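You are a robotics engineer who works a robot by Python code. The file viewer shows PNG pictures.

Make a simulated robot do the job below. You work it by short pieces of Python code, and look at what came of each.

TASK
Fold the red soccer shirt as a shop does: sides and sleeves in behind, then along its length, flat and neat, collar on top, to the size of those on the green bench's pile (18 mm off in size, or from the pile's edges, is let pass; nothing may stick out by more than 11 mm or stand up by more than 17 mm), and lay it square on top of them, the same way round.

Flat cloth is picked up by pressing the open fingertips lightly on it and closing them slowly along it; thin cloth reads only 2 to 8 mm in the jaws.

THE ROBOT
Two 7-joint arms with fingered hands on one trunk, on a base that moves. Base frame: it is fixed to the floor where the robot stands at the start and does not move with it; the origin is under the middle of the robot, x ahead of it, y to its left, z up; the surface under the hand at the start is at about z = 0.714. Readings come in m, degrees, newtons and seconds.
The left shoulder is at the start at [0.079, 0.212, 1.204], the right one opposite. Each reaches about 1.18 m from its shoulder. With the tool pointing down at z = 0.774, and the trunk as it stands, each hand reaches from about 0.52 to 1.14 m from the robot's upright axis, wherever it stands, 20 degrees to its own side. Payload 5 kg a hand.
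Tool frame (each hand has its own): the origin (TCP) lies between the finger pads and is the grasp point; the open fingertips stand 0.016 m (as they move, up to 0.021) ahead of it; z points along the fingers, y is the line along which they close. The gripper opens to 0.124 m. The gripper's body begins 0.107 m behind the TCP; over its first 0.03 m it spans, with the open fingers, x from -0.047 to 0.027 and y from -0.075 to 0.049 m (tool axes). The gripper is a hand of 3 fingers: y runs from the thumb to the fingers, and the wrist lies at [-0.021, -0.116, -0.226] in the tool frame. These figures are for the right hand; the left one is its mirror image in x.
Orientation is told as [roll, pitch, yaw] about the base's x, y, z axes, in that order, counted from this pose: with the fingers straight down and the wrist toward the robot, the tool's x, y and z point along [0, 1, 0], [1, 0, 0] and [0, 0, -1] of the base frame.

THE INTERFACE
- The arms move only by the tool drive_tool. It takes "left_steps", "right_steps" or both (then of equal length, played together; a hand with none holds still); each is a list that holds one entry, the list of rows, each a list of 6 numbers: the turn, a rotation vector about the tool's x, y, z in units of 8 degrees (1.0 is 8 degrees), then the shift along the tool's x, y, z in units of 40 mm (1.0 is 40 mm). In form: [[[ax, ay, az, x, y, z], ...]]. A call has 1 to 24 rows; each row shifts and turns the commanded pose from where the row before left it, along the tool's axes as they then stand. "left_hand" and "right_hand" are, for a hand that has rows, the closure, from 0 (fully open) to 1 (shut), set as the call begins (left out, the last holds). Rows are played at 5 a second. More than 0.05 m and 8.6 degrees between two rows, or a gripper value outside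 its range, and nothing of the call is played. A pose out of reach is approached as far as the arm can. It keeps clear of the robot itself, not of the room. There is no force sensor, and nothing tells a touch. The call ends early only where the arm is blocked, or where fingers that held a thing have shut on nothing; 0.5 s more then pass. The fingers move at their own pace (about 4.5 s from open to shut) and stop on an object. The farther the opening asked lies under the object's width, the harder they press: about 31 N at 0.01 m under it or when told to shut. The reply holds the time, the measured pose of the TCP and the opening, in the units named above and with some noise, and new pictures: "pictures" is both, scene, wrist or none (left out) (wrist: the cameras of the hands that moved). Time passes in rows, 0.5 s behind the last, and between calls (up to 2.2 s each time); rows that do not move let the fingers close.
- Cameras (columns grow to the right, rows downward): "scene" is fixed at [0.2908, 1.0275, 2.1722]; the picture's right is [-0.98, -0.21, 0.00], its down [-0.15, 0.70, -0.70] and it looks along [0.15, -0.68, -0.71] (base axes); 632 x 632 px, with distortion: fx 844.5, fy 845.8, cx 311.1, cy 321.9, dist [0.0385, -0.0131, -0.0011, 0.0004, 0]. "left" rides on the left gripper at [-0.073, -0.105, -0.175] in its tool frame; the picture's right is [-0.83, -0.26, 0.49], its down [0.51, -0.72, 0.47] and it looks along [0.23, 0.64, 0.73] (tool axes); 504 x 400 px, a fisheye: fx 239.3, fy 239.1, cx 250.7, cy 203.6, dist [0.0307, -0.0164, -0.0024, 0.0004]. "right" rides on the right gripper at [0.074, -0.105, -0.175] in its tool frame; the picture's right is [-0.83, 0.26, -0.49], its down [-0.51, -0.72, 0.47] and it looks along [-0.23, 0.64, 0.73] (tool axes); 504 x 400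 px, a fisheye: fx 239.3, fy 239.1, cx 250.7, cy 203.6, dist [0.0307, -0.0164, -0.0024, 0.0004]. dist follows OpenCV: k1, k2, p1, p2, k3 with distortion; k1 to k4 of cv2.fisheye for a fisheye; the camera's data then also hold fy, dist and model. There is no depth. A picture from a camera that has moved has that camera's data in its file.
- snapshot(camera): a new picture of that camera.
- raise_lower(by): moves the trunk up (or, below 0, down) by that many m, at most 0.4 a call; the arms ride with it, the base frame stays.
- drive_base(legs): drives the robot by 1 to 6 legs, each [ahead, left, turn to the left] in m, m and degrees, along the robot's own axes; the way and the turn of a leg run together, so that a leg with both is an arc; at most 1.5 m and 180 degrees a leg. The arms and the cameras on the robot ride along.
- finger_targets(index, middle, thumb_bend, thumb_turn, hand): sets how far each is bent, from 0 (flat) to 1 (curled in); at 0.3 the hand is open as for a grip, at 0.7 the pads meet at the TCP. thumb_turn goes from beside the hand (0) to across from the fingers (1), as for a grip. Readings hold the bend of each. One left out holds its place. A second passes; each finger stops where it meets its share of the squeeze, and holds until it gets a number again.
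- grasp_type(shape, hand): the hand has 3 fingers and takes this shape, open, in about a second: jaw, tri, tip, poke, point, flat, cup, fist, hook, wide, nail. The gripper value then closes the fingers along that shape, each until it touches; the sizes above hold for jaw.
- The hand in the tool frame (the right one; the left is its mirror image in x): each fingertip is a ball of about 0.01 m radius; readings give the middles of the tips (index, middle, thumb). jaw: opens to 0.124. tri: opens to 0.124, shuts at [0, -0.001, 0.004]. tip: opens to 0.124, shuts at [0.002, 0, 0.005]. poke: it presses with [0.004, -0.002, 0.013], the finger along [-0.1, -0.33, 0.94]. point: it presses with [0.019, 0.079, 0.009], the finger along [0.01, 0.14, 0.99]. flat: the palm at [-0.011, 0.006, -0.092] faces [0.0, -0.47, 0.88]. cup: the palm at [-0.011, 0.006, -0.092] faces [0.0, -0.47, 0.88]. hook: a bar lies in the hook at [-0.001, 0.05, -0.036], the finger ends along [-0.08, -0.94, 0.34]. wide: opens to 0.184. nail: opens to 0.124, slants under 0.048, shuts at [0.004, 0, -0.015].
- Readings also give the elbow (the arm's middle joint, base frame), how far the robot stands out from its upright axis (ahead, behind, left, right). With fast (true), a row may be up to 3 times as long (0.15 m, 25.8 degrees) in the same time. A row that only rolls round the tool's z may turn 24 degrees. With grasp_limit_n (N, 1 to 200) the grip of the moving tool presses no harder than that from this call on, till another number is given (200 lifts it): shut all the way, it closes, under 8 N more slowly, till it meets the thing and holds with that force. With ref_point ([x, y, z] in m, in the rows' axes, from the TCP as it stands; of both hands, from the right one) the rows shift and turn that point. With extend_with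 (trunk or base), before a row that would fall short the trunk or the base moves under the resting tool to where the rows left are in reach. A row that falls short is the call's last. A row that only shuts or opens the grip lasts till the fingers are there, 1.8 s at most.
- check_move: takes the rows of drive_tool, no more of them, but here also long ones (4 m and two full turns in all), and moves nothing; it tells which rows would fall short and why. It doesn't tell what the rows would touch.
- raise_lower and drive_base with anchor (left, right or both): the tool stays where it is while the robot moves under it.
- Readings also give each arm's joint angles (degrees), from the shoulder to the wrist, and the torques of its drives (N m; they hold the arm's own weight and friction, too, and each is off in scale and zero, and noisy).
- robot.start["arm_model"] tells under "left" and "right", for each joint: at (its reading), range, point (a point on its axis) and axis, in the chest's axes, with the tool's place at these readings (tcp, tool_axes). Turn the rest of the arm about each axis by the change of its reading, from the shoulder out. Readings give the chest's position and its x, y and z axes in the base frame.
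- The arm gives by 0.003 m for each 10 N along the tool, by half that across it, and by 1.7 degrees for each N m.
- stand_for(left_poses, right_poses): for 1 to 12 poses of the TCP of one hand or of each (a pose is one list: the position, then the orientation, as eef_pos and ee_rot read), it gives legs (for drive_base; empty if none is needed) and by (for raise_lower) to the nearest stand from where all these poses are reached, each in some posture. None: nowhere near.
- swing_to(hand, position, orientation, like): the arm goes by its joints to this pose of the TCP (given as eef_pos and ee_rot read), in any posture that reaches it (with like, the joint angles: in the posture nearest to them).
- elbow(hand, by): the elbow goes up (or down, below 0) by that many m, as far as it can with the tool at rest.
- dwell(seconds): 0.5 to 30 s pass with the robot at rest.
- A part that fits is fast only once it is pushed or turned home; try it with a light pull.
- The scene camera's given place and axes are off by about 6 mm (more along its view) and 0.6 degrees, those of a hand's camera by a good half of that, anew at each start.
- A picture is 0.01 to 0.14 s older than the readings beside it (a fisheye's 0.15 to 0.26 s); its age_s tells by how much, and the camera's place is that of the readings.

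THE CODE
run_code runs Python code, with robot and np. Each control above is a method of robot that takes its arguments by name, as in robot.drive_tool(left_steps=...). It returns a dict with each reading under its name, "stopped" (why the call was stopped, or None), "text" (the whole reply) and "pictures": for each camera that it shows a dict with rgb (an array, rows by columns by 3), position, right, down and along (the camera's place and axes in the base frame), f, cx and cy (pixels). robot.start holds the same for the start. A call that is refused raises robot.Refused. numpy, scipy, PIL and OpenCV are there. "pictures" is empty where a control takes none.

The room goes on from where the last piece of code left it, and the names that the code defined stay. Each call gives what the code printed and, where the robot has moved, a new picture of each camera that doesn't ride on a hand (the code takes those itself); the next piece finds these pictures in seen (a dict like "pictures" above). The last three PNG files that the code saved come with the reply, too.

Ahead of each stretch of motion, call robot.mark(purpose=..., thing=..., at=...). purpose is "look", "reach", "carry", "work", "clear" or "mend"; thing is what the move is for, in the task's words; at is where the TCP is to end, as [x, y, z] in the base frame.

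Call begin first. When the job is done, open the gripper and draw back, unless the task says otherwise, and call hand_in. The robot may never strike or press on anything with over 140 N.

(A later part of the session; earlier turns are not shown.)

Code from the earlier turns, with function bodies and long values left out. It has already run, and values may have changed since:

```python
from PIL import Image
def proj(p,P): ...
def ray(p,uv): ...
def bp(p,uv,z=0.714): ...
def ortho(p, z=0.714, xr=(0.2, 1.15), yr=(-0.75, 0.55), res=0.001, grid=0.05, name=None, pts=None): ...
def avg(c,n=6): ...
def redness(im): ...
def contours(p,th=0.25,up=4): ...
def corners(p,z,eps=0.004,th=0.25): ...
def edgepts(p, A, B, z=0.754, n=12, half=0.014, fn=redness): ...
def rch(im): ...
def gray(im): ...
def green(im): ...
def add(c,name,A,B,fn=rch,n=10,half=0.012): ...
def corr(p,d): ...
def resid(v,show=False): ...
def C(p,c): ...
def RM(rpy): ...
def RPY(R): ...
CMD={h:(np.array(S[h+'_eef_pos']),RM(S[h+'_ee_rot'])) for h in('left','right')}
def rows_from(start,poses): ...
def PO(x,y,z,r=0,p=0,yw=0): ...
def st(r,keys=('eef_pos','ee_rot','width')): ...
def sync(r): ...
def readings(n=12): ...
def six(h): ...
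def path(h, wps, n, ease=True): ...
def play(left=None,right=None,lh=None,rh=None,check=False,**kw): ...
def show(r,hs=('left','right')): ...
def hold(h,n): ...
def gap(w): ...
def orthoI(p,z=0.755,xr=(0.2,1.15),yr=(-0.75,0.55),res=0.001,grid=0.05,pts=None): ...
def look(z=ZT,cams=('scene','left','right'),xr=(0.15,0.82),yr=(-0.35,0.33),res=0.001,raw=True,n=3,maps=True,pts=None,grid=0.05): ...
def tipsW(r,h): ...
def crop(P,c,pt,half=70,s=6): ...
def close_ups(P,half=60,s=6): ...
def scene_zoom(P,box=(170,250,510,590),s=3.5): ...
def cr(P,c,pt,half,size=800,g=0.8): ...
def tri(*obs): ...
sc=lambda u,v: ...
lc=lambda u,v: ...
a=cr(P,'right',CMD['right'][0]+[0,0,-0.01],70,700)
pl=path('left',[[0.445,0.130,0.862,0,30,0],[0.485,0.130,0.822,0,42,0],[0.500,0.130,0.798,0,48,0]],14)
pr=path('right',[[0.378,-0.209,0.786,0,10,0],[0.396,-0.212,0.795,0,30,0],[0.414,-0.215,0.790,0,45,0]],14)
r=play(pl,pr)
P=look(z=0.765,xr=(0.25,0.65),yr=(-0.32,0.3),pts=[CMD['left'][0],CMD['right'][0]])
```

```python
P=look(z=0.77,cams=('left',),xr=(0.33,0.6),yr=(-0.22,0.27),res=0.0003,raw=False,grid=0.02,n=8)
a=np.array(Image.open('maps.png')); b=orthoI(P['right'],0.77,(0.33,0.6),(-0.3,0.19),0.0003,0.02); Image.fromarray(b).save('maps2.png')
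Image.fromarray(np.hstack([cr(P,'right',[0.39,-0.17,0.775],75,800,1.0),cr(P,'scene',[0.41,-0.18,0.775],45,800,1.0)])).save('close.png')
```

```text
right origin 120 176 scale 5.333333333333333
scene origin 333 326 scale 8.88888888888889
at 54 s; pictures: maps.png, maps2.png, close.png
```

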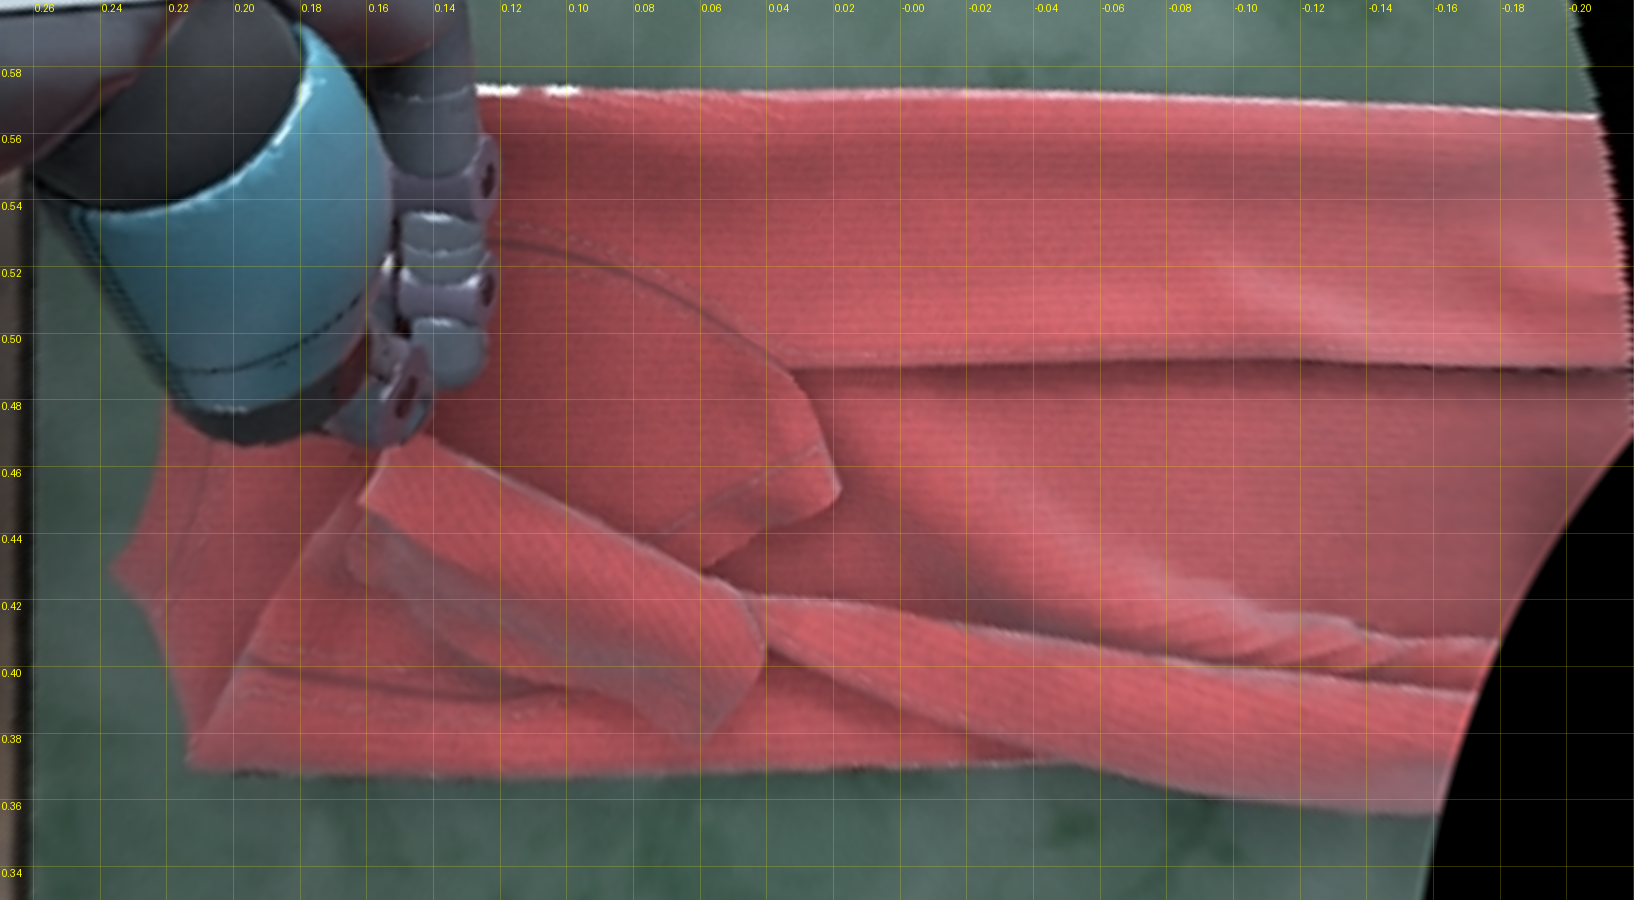

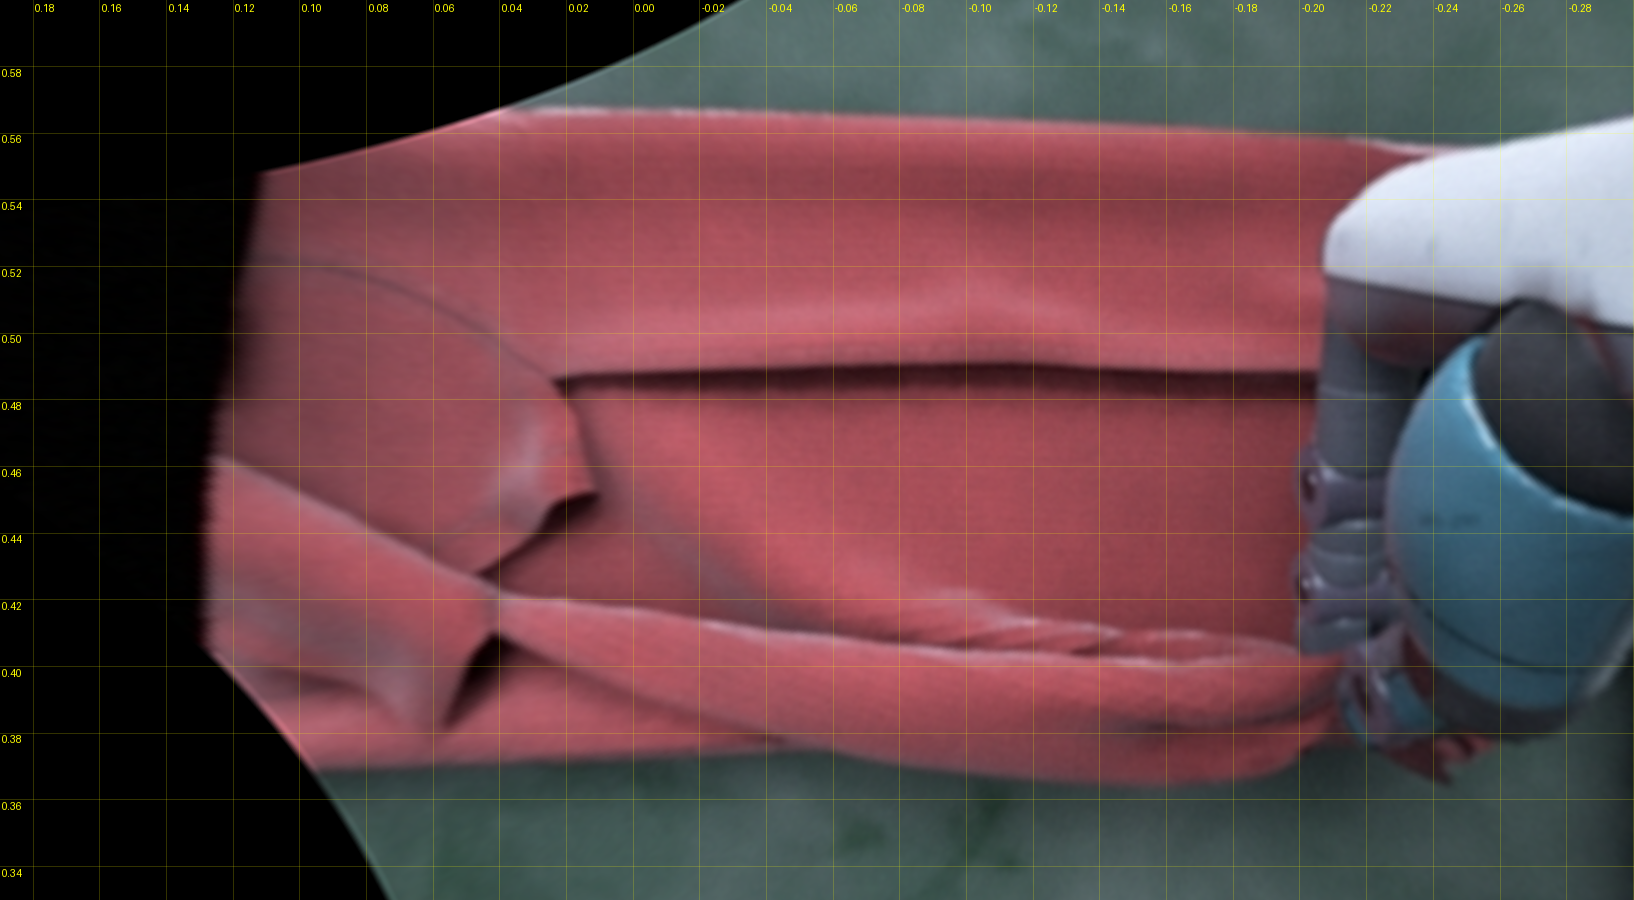

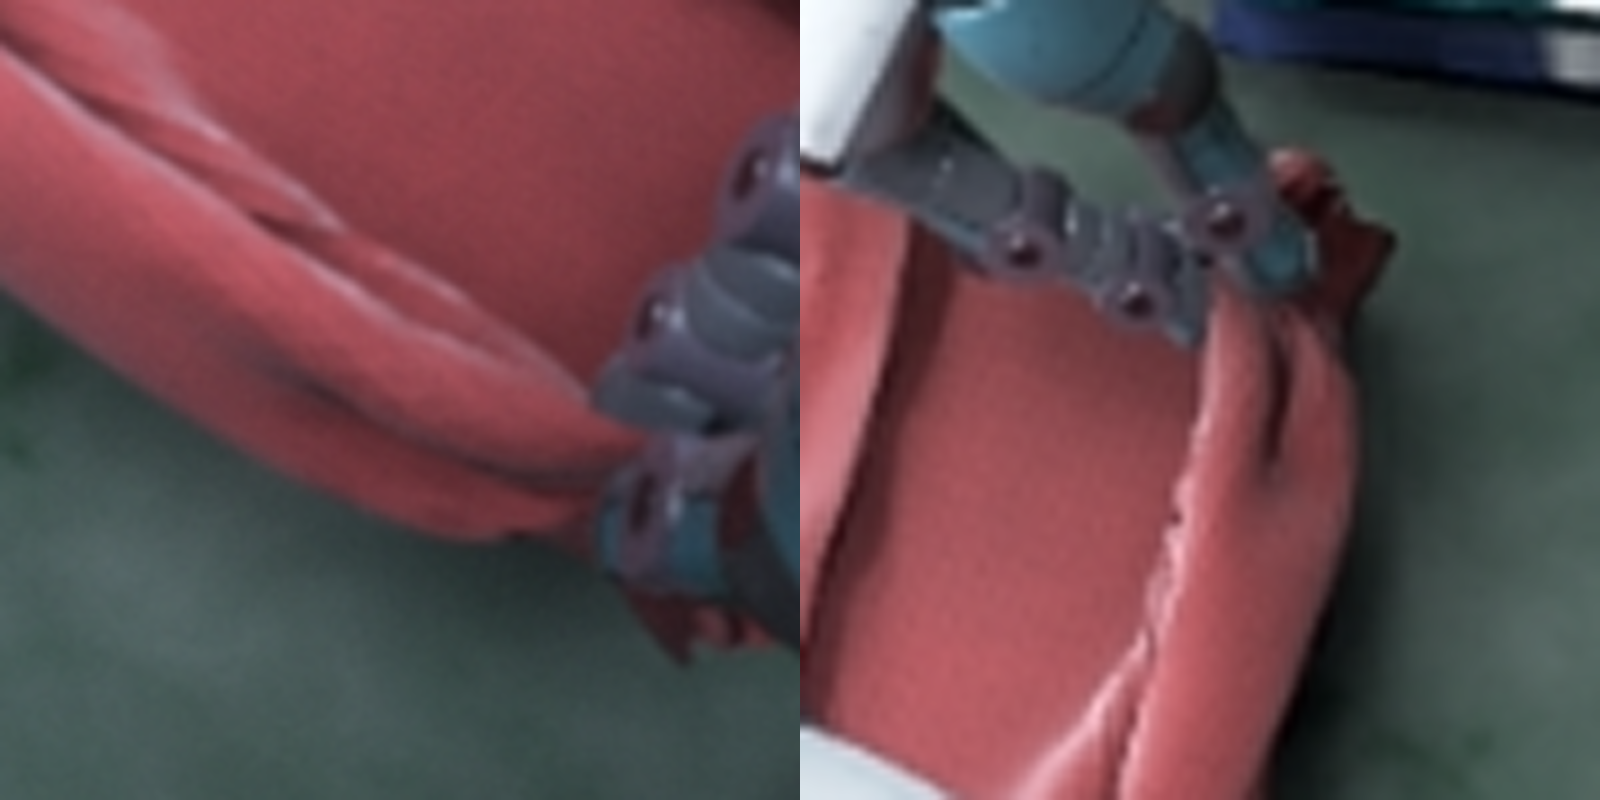

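```python
robot.mark(purpose='mend',thing='red soccer shirt, lay the near sleeve out flat',at=[0.57,0.075,0.80])
pl=path('left',[[0.495,0.128,0.828,0,36,0],[0.45,0.118,0.835,0,5,0],[0.418,0.110,0.815,0,-17,0],[0.416,0.110,0.793,0,-20,0]],16)
play(pl,check=True)
r=play(pl,None,gap(0.06)); show(r,['left']); print(tipsW(r,'left'))
P=look(z=0.768,cams=('scene','left','right'),xr=(0.3,0.6),yr=(-0.1,0.27),res=0.0006,grid=0.02,pts=tipsW(r,'left'))
```

```text
left_steps max step 0.015 5.6
['every row is in reach']
t 58.1 None
left cmd [0.416 0.11  0.793] [  0. -20.   0.] | is [0.4154, 0.1103, 0.794] [0.1, -19.9, 0.1] w 0.0573
   tips [[-0.0089, 0.0386, 0.0053], [0.0152, 0.039, 0.0046], [0.0, -0.0411, 0.0041]] bend [0.51, 0.51, 0.51, 1.0]
   q [28.1, 30.2, -37.5, 117.5, -12.5, -64.0, 51.3] tau [15.79, 9.68, 9.14, 11.26, -0.82, 1.32, 0.37] elb [-0.0861, 0.4332, 0.896]
[[0.4535 0.1015 0.8021]
 [0.4536 0.1256 0.803 ]
 [0.3781 0.1102 0.7762]]
at 58 s; pictures: scene, maps.png, hands.png
```

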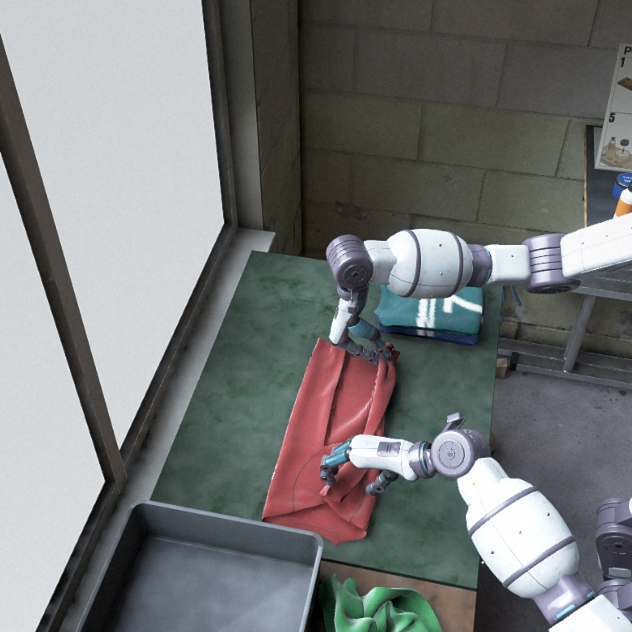

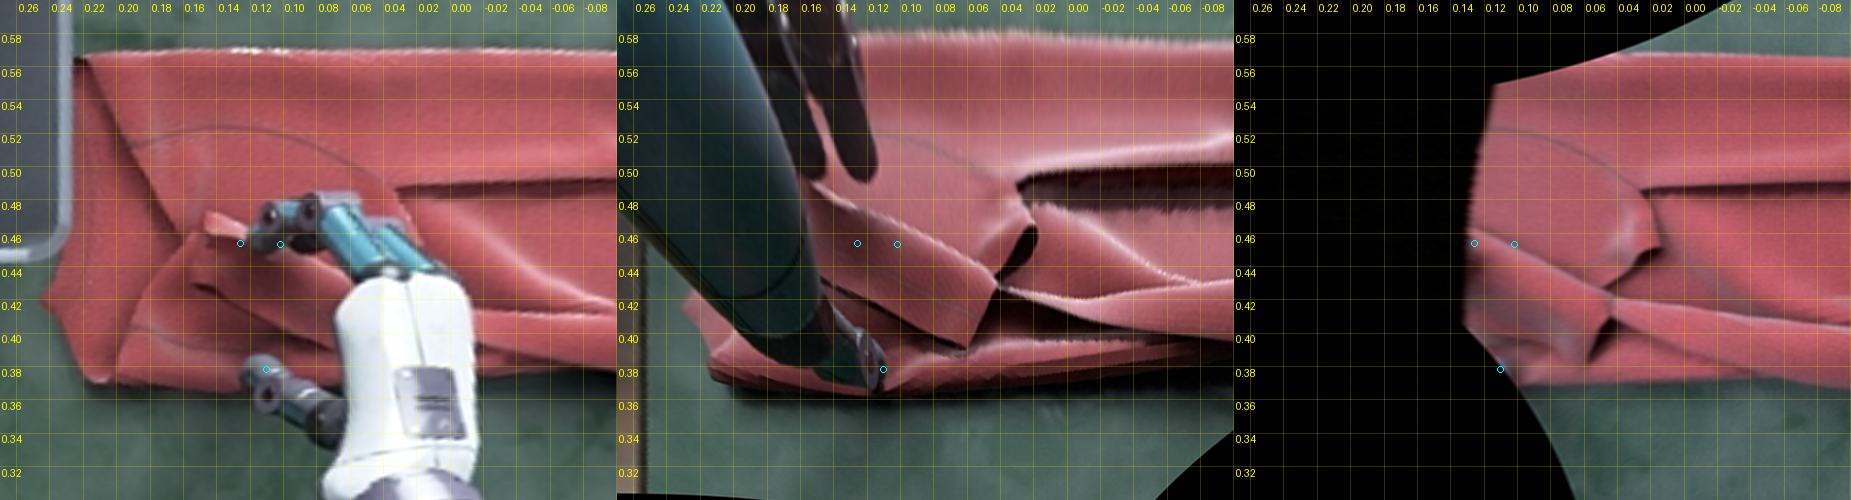

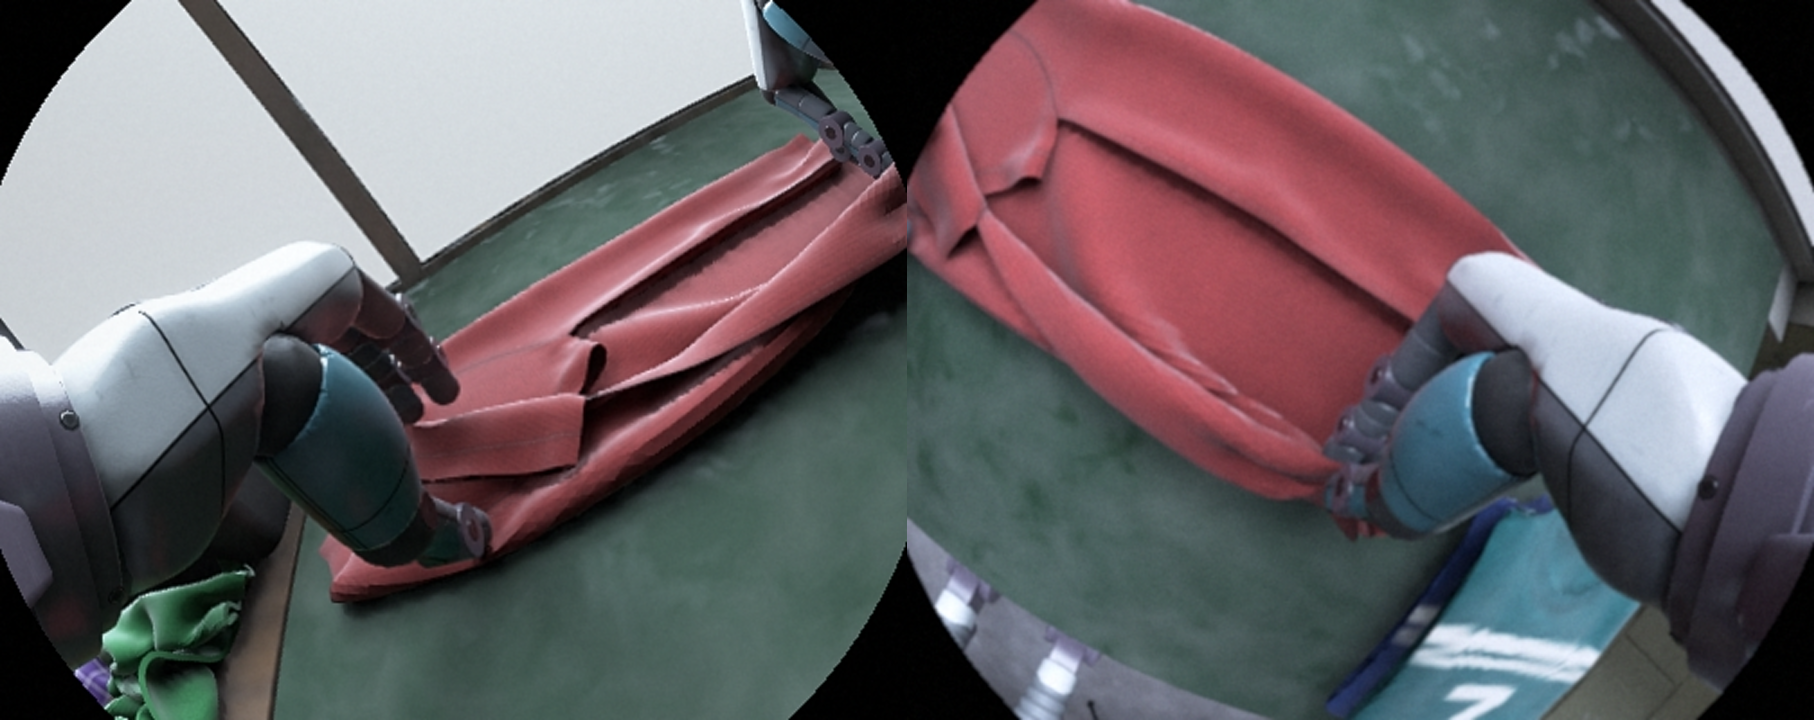

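```python
pl=path('left',[[0.45,0.108,0.7945,0,-20,0],[0.49,0.100,0.798,0,-19,0],[0.535,0.090,0.800,0,-17,0]],14)
r=play(pl); show(r,['left']); print(tipsW(r,'left'))
P=look(z=0.768,cams=('scene','left','right'),xr=(0.3,0.6),yr=(-0.1,0.27),res=0.0006,grid=0.02,pts=tipsW(r,'left'))
```

```text
t 61.4 None
left cmd [0.535 0.09  0.8  ] [  0. -17.   0.] | is [0.5345, 0.0905, 0.8009] [-0.1, -17.3, 0.3] w 0.0598
   tips [[-0.0089, 0.0386, 0.0053], [0.0152, 0.039, 0.0046], [0.0001, -0.041, 0.003]] bend [0.51, 0.51, 0.5, 1.0]
   q [41.8, 24.0, -38.7, 102.0, -4.3, -63.0, 46.7] tau [22.95, 7.16, 11.16, 10.36, -1.03, 1.41, 0.42] elb [0.0171, 0.3859, 0.9091]
[[0.573  0.0818 0.8073]
 [0.573  0.1059 0.8081]
 [0.4962 0.0904 0.7858]]
at 61 s; pictures: scene, maps.png, hands.png
```

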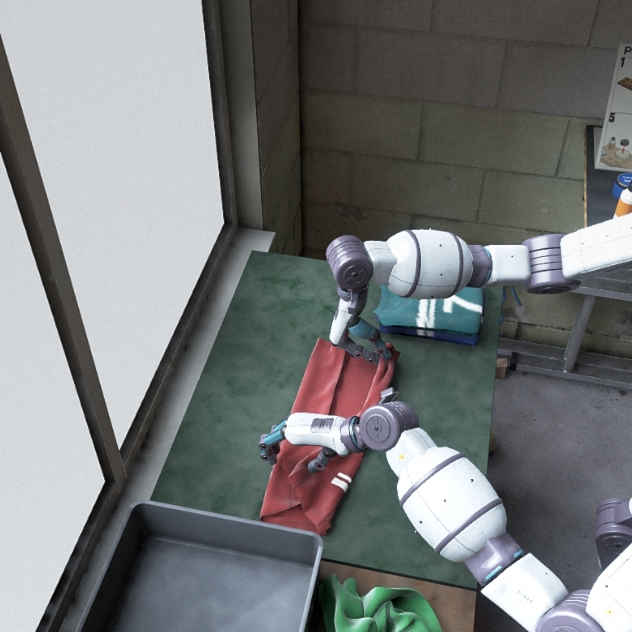

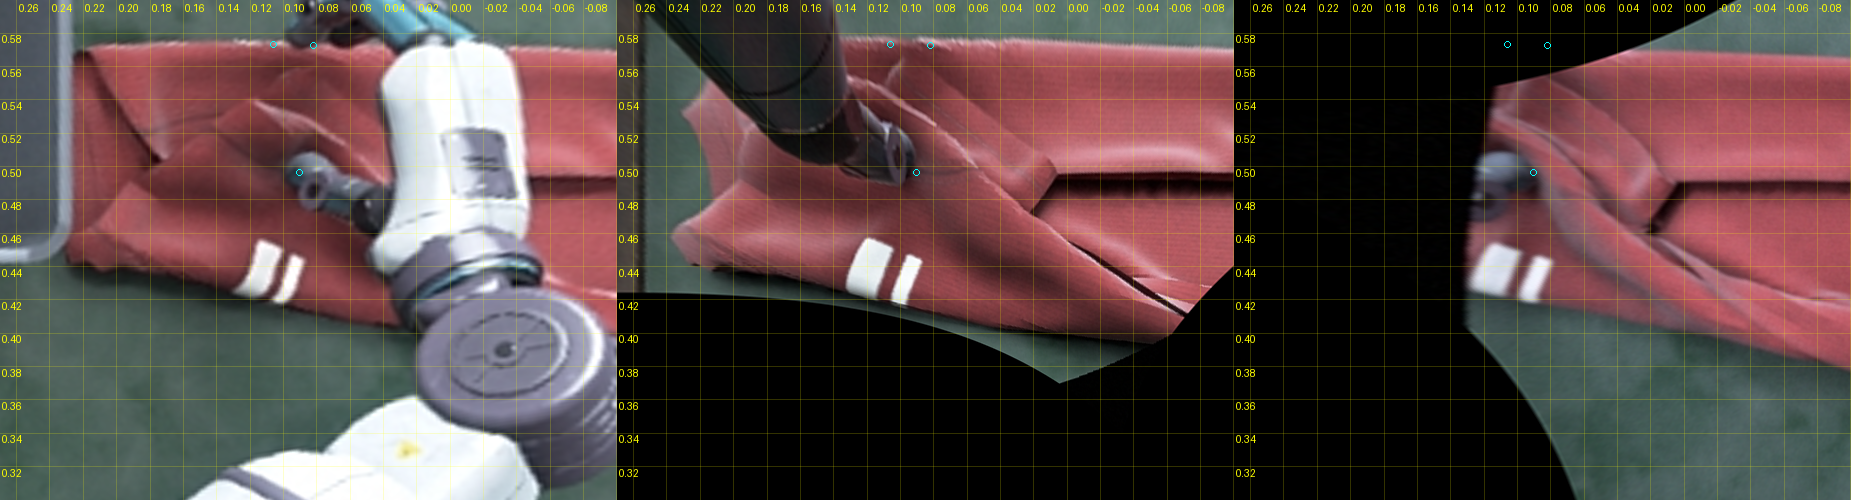

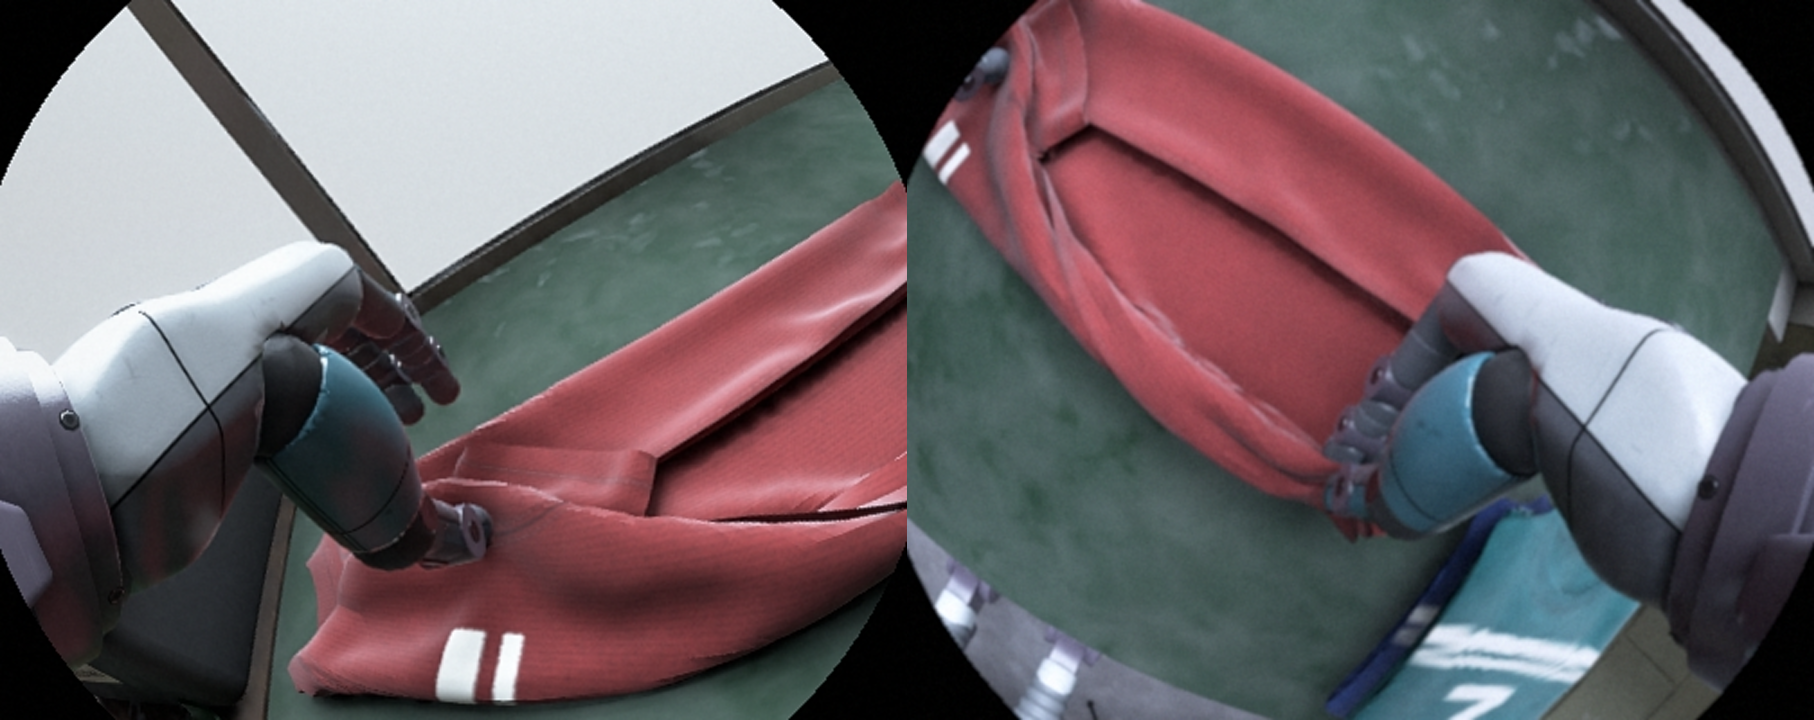

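```python
robot.mark(purpose='mend',thing='red soccer shirt, roll the near fold back out',at=[0.44,0.108,0.794])
pl=path('left',[[0.49,0.100,0.7965,0,-19,0],[0.44,0.108,0.7935,0,-20,0]],14)
r=play(pl); show(r,['left']); print(tipsW(r,'left'))
P=look(z=0.768,cams=('scene','left','right'),xr=(0.3,0.6),yr=(-0.1,0.27),res=0.0006,grid=0.02,pts=tipsW(r,'left')); scene_zoom(P,(240,320,420,560),5)
```

```text
t 64.7 None
left cmd [0.44   0.108  0.7935] [  0. -20.   0.] | is [0.4395, 0.1084, 0.7949] [0.2, -19.9, -0.1] w 0.0595
   tips [[-0.0089, 0.0386, 0.0053], [0.0152, 0.039, 0.0046], [-0.0005, -0.0418, 0.0037]] bend [0.51, 0.51, 0.51, 1.0]
   q [30.7, 29.2, -37.6, 114.7, -11.0, -63.3, 50.4] tau [16.07, 10.02, 9.09, 10.34, -0.83, 1.1, 0.31] elb [-0.067, 0.426, 0.897]
[[0.4776 0.0995 0.803 ]
 [0.4777 0.1235 0.8039]
 [0.4015 0.108  0.7772]]
at 65 s; pictures: scene, maps.png, hands.png, zoom.png
```

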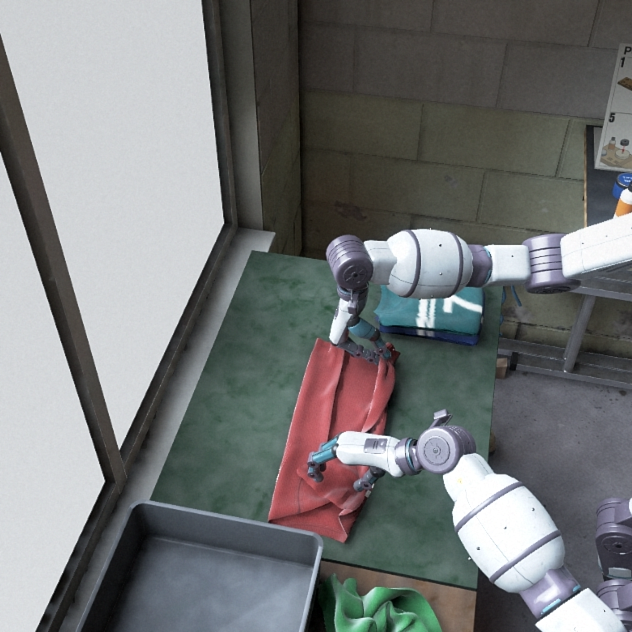

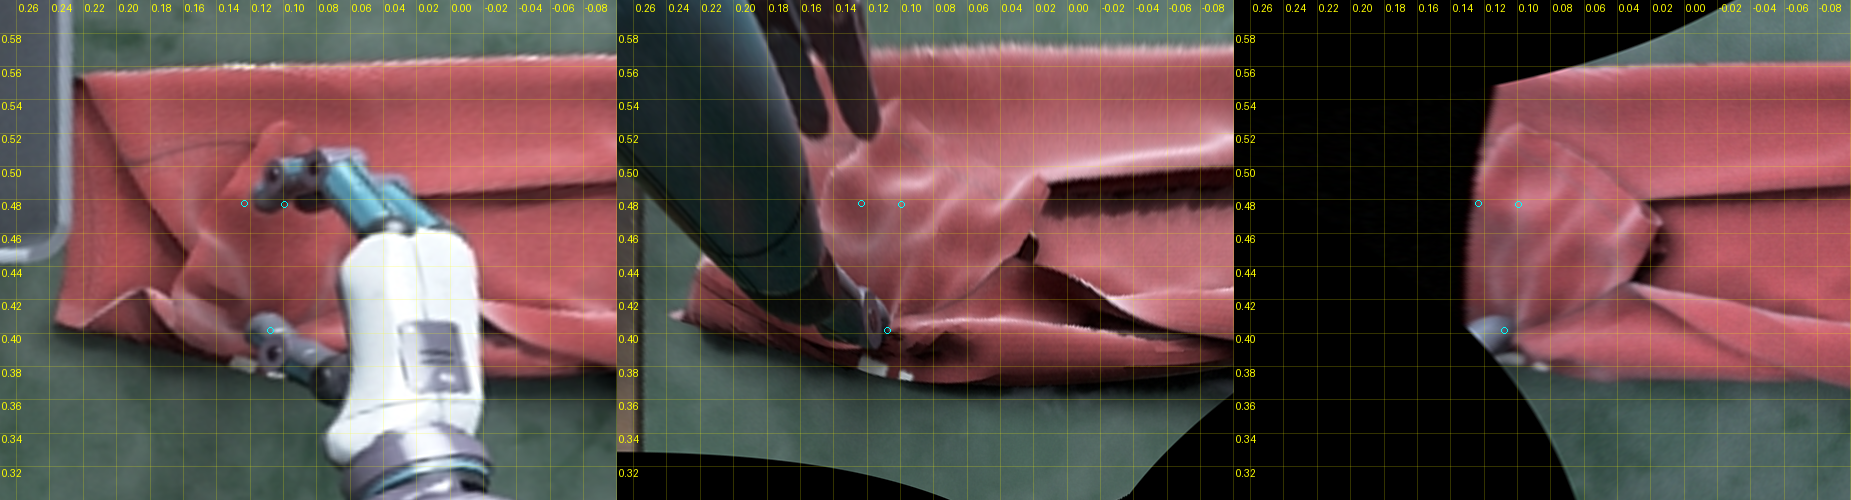

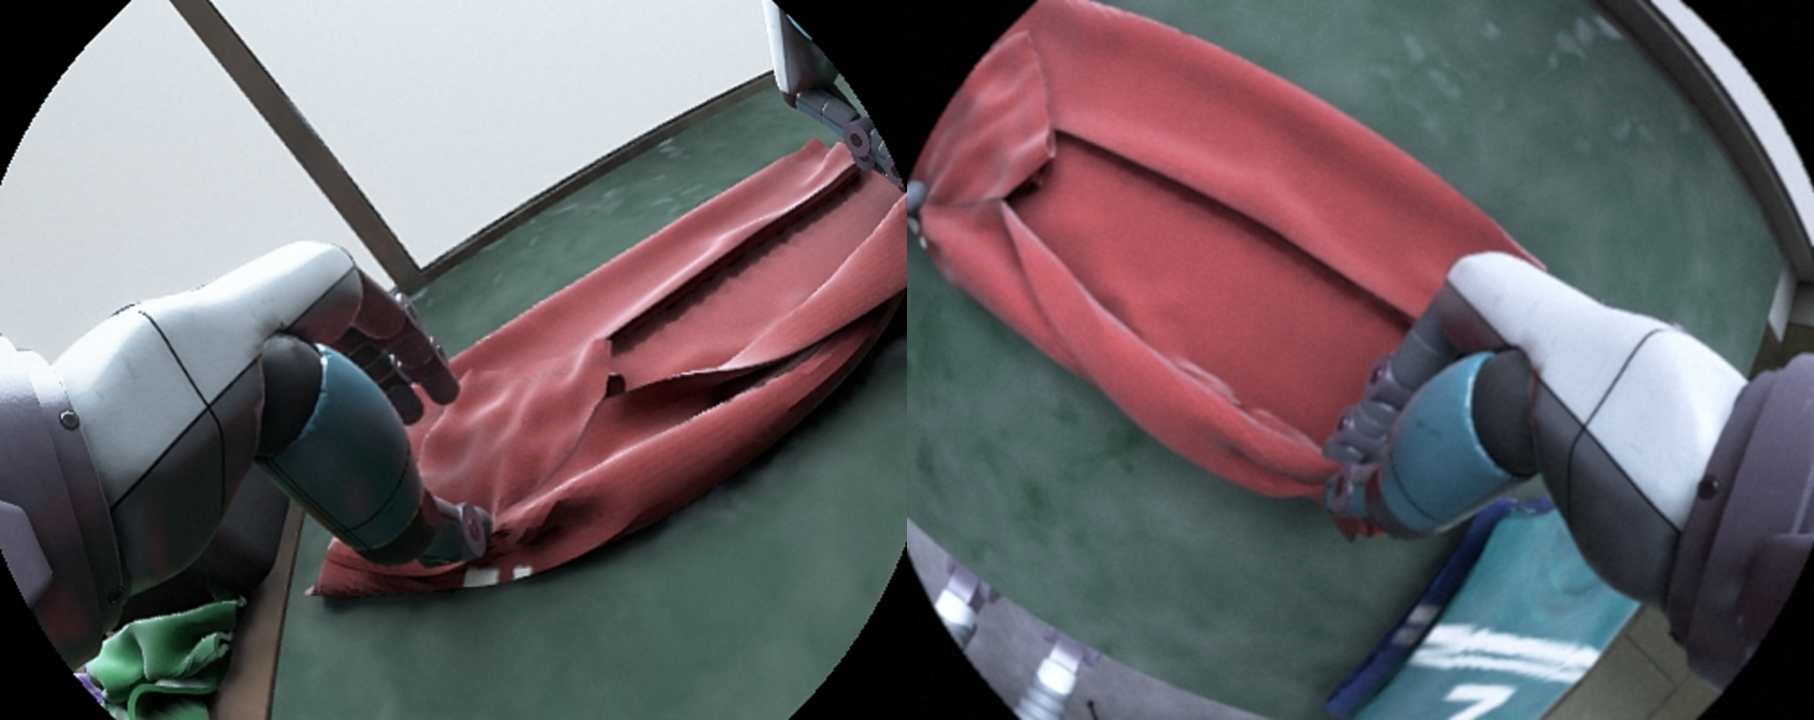

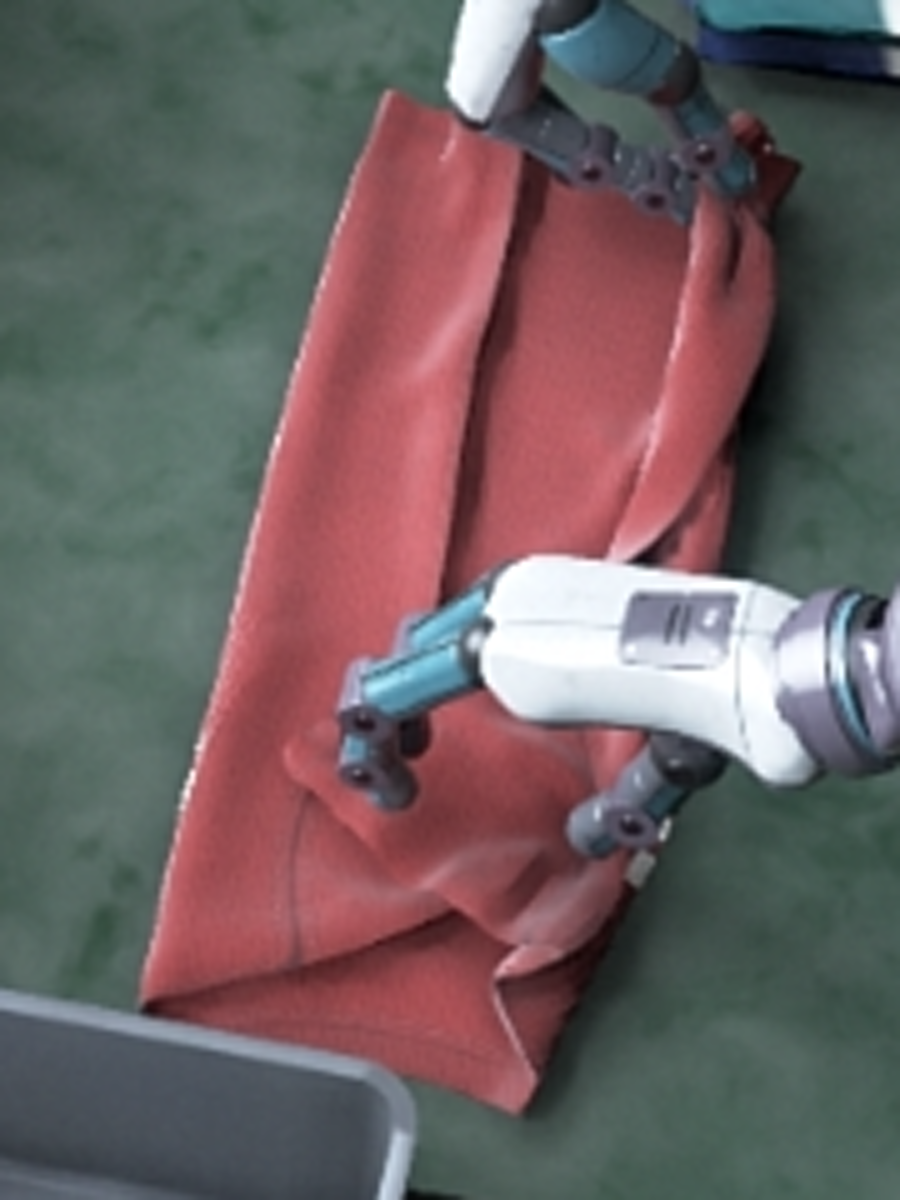

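```python
robot.mark(purpose='mend',thing='red soccer shirt, take the near sleeve again',at=[0.50,0.10,0.79])
pl=path('left',[[0.442,0.108,0.815,0,-15,0],[0.475,0.102,0.835,0,5,0],[0.505,0.098,0.83,0,22,0]],12)
r=play(pl); show(r,['left']); print(tipsW(r,'left'))
P=look(z=0.772,cams=('scene','left','right'),xr=(0.3,0.6),yr=(-0.1,0.27),res=0.0006,grid=0.02,pts=tipsW(r,'left'),n=6); scene_zoom(P,(240,320,420,560),5)
```

```text
t 67.8 None
left cmd [0.505 0.098 0.83 ] [ 0. 22.  0.] | is [0.5051, 0.0982, 0.8317] [0.0, 22.1, -0.1] w 0.0598
   tips [[-0.0089, 0.0386, 0.0053], [0.0152, 0.039, 0.0046], [0.0002, -0.0412, 0.0035]] bend [0.51, 0.51, 0.5, 1.0]
   q [56.4, 18.7, -34.5, 89.6, 27.4, -97.5, 32.7] tau [28.57, 4.07, 10.76, 10.02, -0.33, 0.69, 0.28] elb [0.122, 0.345, 0.9611]
[[0.5389 0.0892 0.8123]
 [0.5395 0.1133 0.8128]
 [0.4656 0.0985 0.844 ]]
at 68 s; pictures: scene, maps.png, hands.png, zoom.png
```

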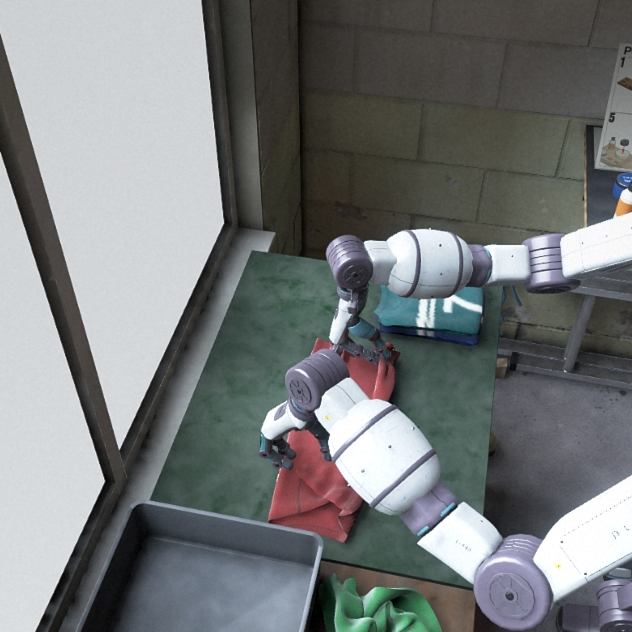

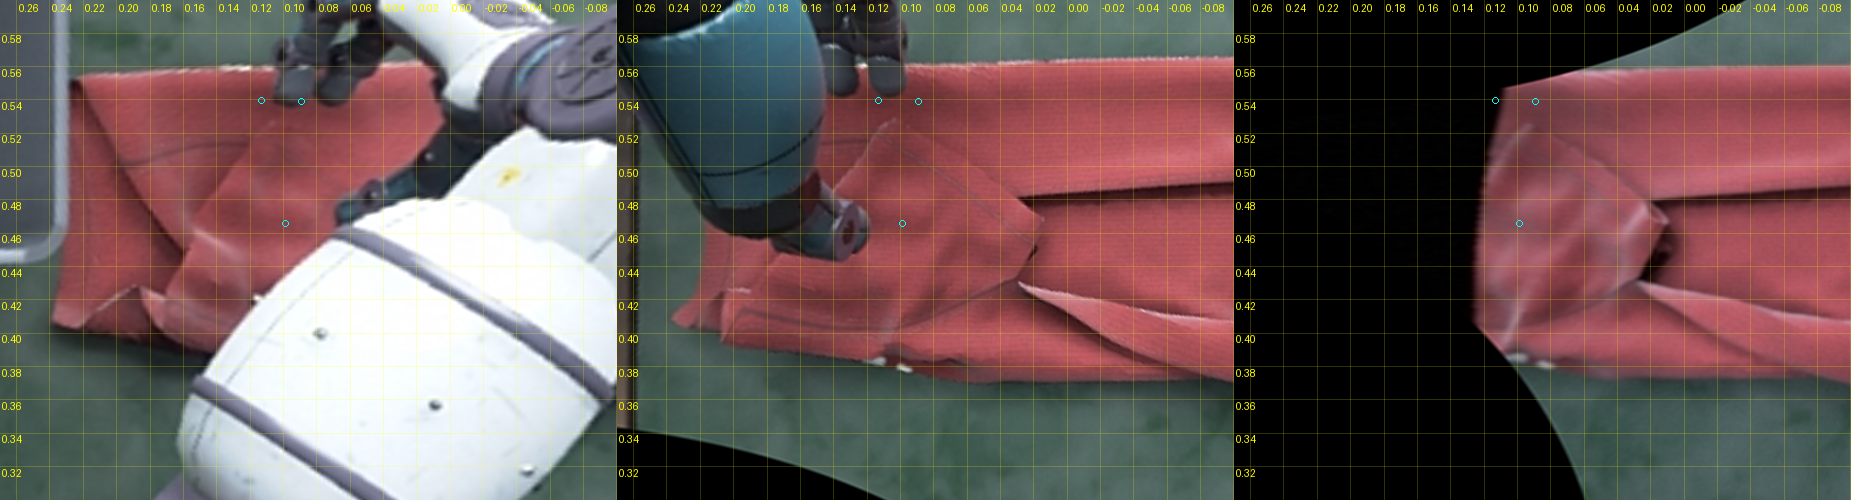

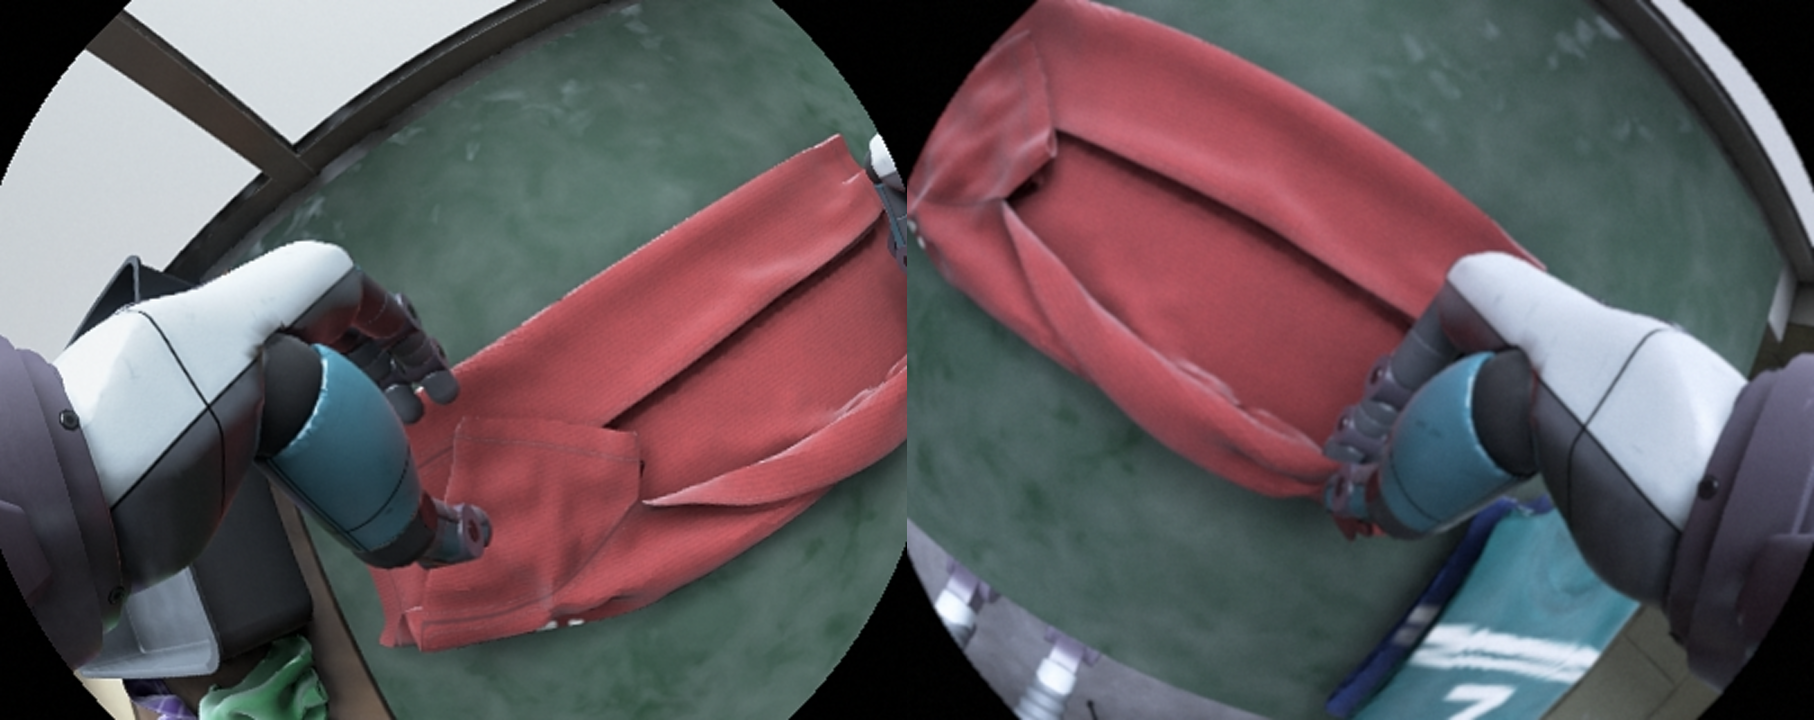

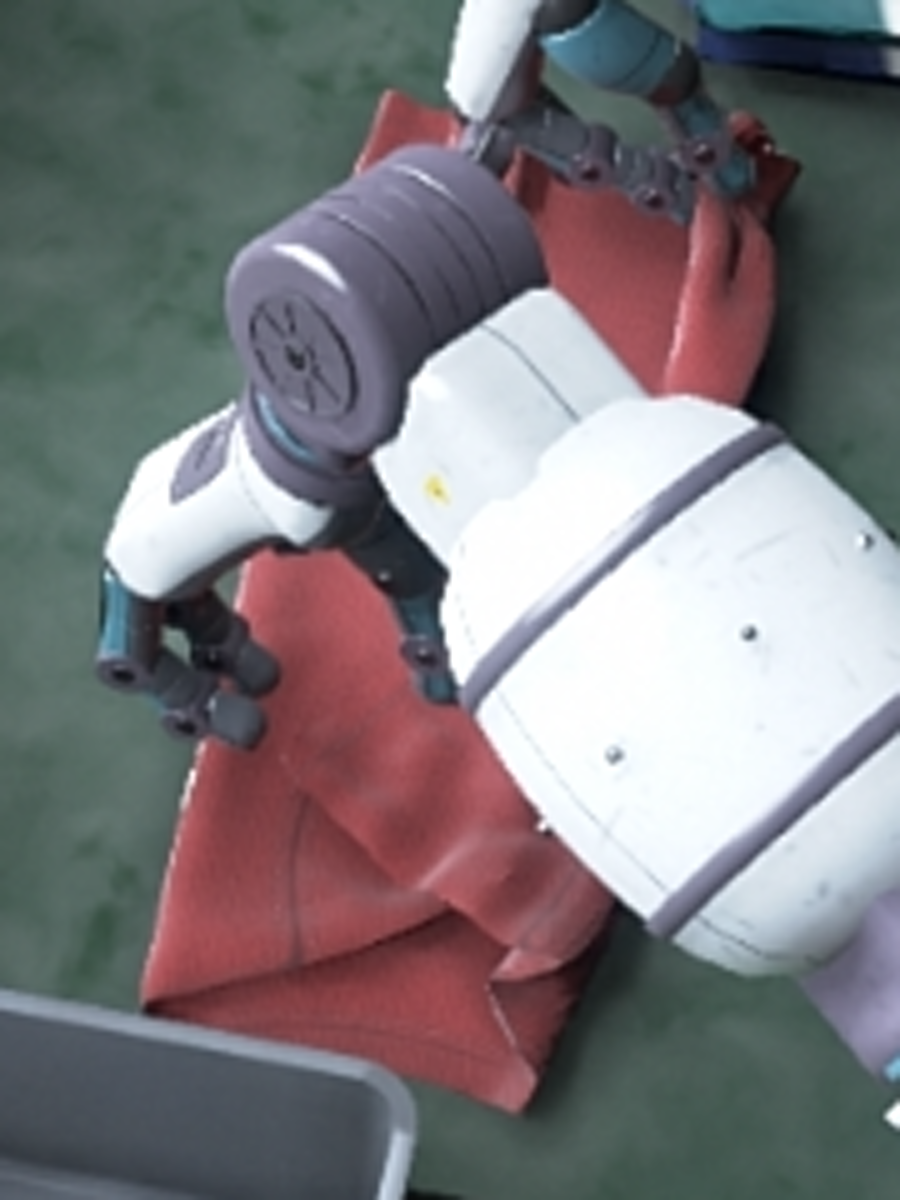

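```python
pl=path('left',[[0.482,0.100,0.812,0,4,0],[0.477,0.101,0.785,0,-1,0]],8)
r=play(pl,None,gap(0.053)); show(r,['left'])
P=look(maps=False,raw=False); a=cr(P,'left',CMD['left'][0]+[0,0,-0.01],80,700)
r=play(hold('left',11),None,1.0); show(r,['left'])
P=look(maps=False); Image.fromarray(np.hstack([a,cr(P,'left',CMD['left'][0]+[0,0,-0.01],80,700)])).save('close.png'); scene_zoom(P,(240,320,420,560),5)
```

```text
t 69.8 None
left cmd [0.477 0.101 0.785] [ 0. -1.  0.] | is [0.4766, 0.1012, 0.787] [0.0, -1.2, -0.1] w 0.0531
   tips [[-0.0086, 0.0362, 0.0044], [0.0148, 0.0356, 0.0037], [0.0007, -0.0373, 0.0028]] bend [0.53, 0.53, 0.53, 1.0]
   q [42.3, 25.1, -37.2, 104.7, 9.7, -77.0, 40.9] tau [22.84, 7.59, 10.86, 9.81, -0.55, 1.31, 0.41] elb [0.0198, 0.395, 0.9151]
left origin 177 172 scale 4.375
t 74.9 None
left cmd [0.477 0.101 0.785] [ 0. -1.  0.] | is [0.4766, 0.1009, 0.7869] [-0.1, -1.2, -0.1] w 0.0
   tips [[-0.0099, 0.0036, 0.0046], [0.0159, 0.0016, 0.0035], [0.0009, -0.0048, 0.0033]] bend [0.7, 0.72, 0.7, 1.0]
   q [42.3, 25.1, -37.2, 104.7, 9.7, -77.1, 40.9] tau [21.74, 6.3, 11.51, 9.34, -0.46, 1.1, 0.39] elb [0.0198, 0.395, 0.9151]
left origin 177 172 scale 4.375
at 75 s; pictures: scene, hands.png, close.png, zoom.png
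```

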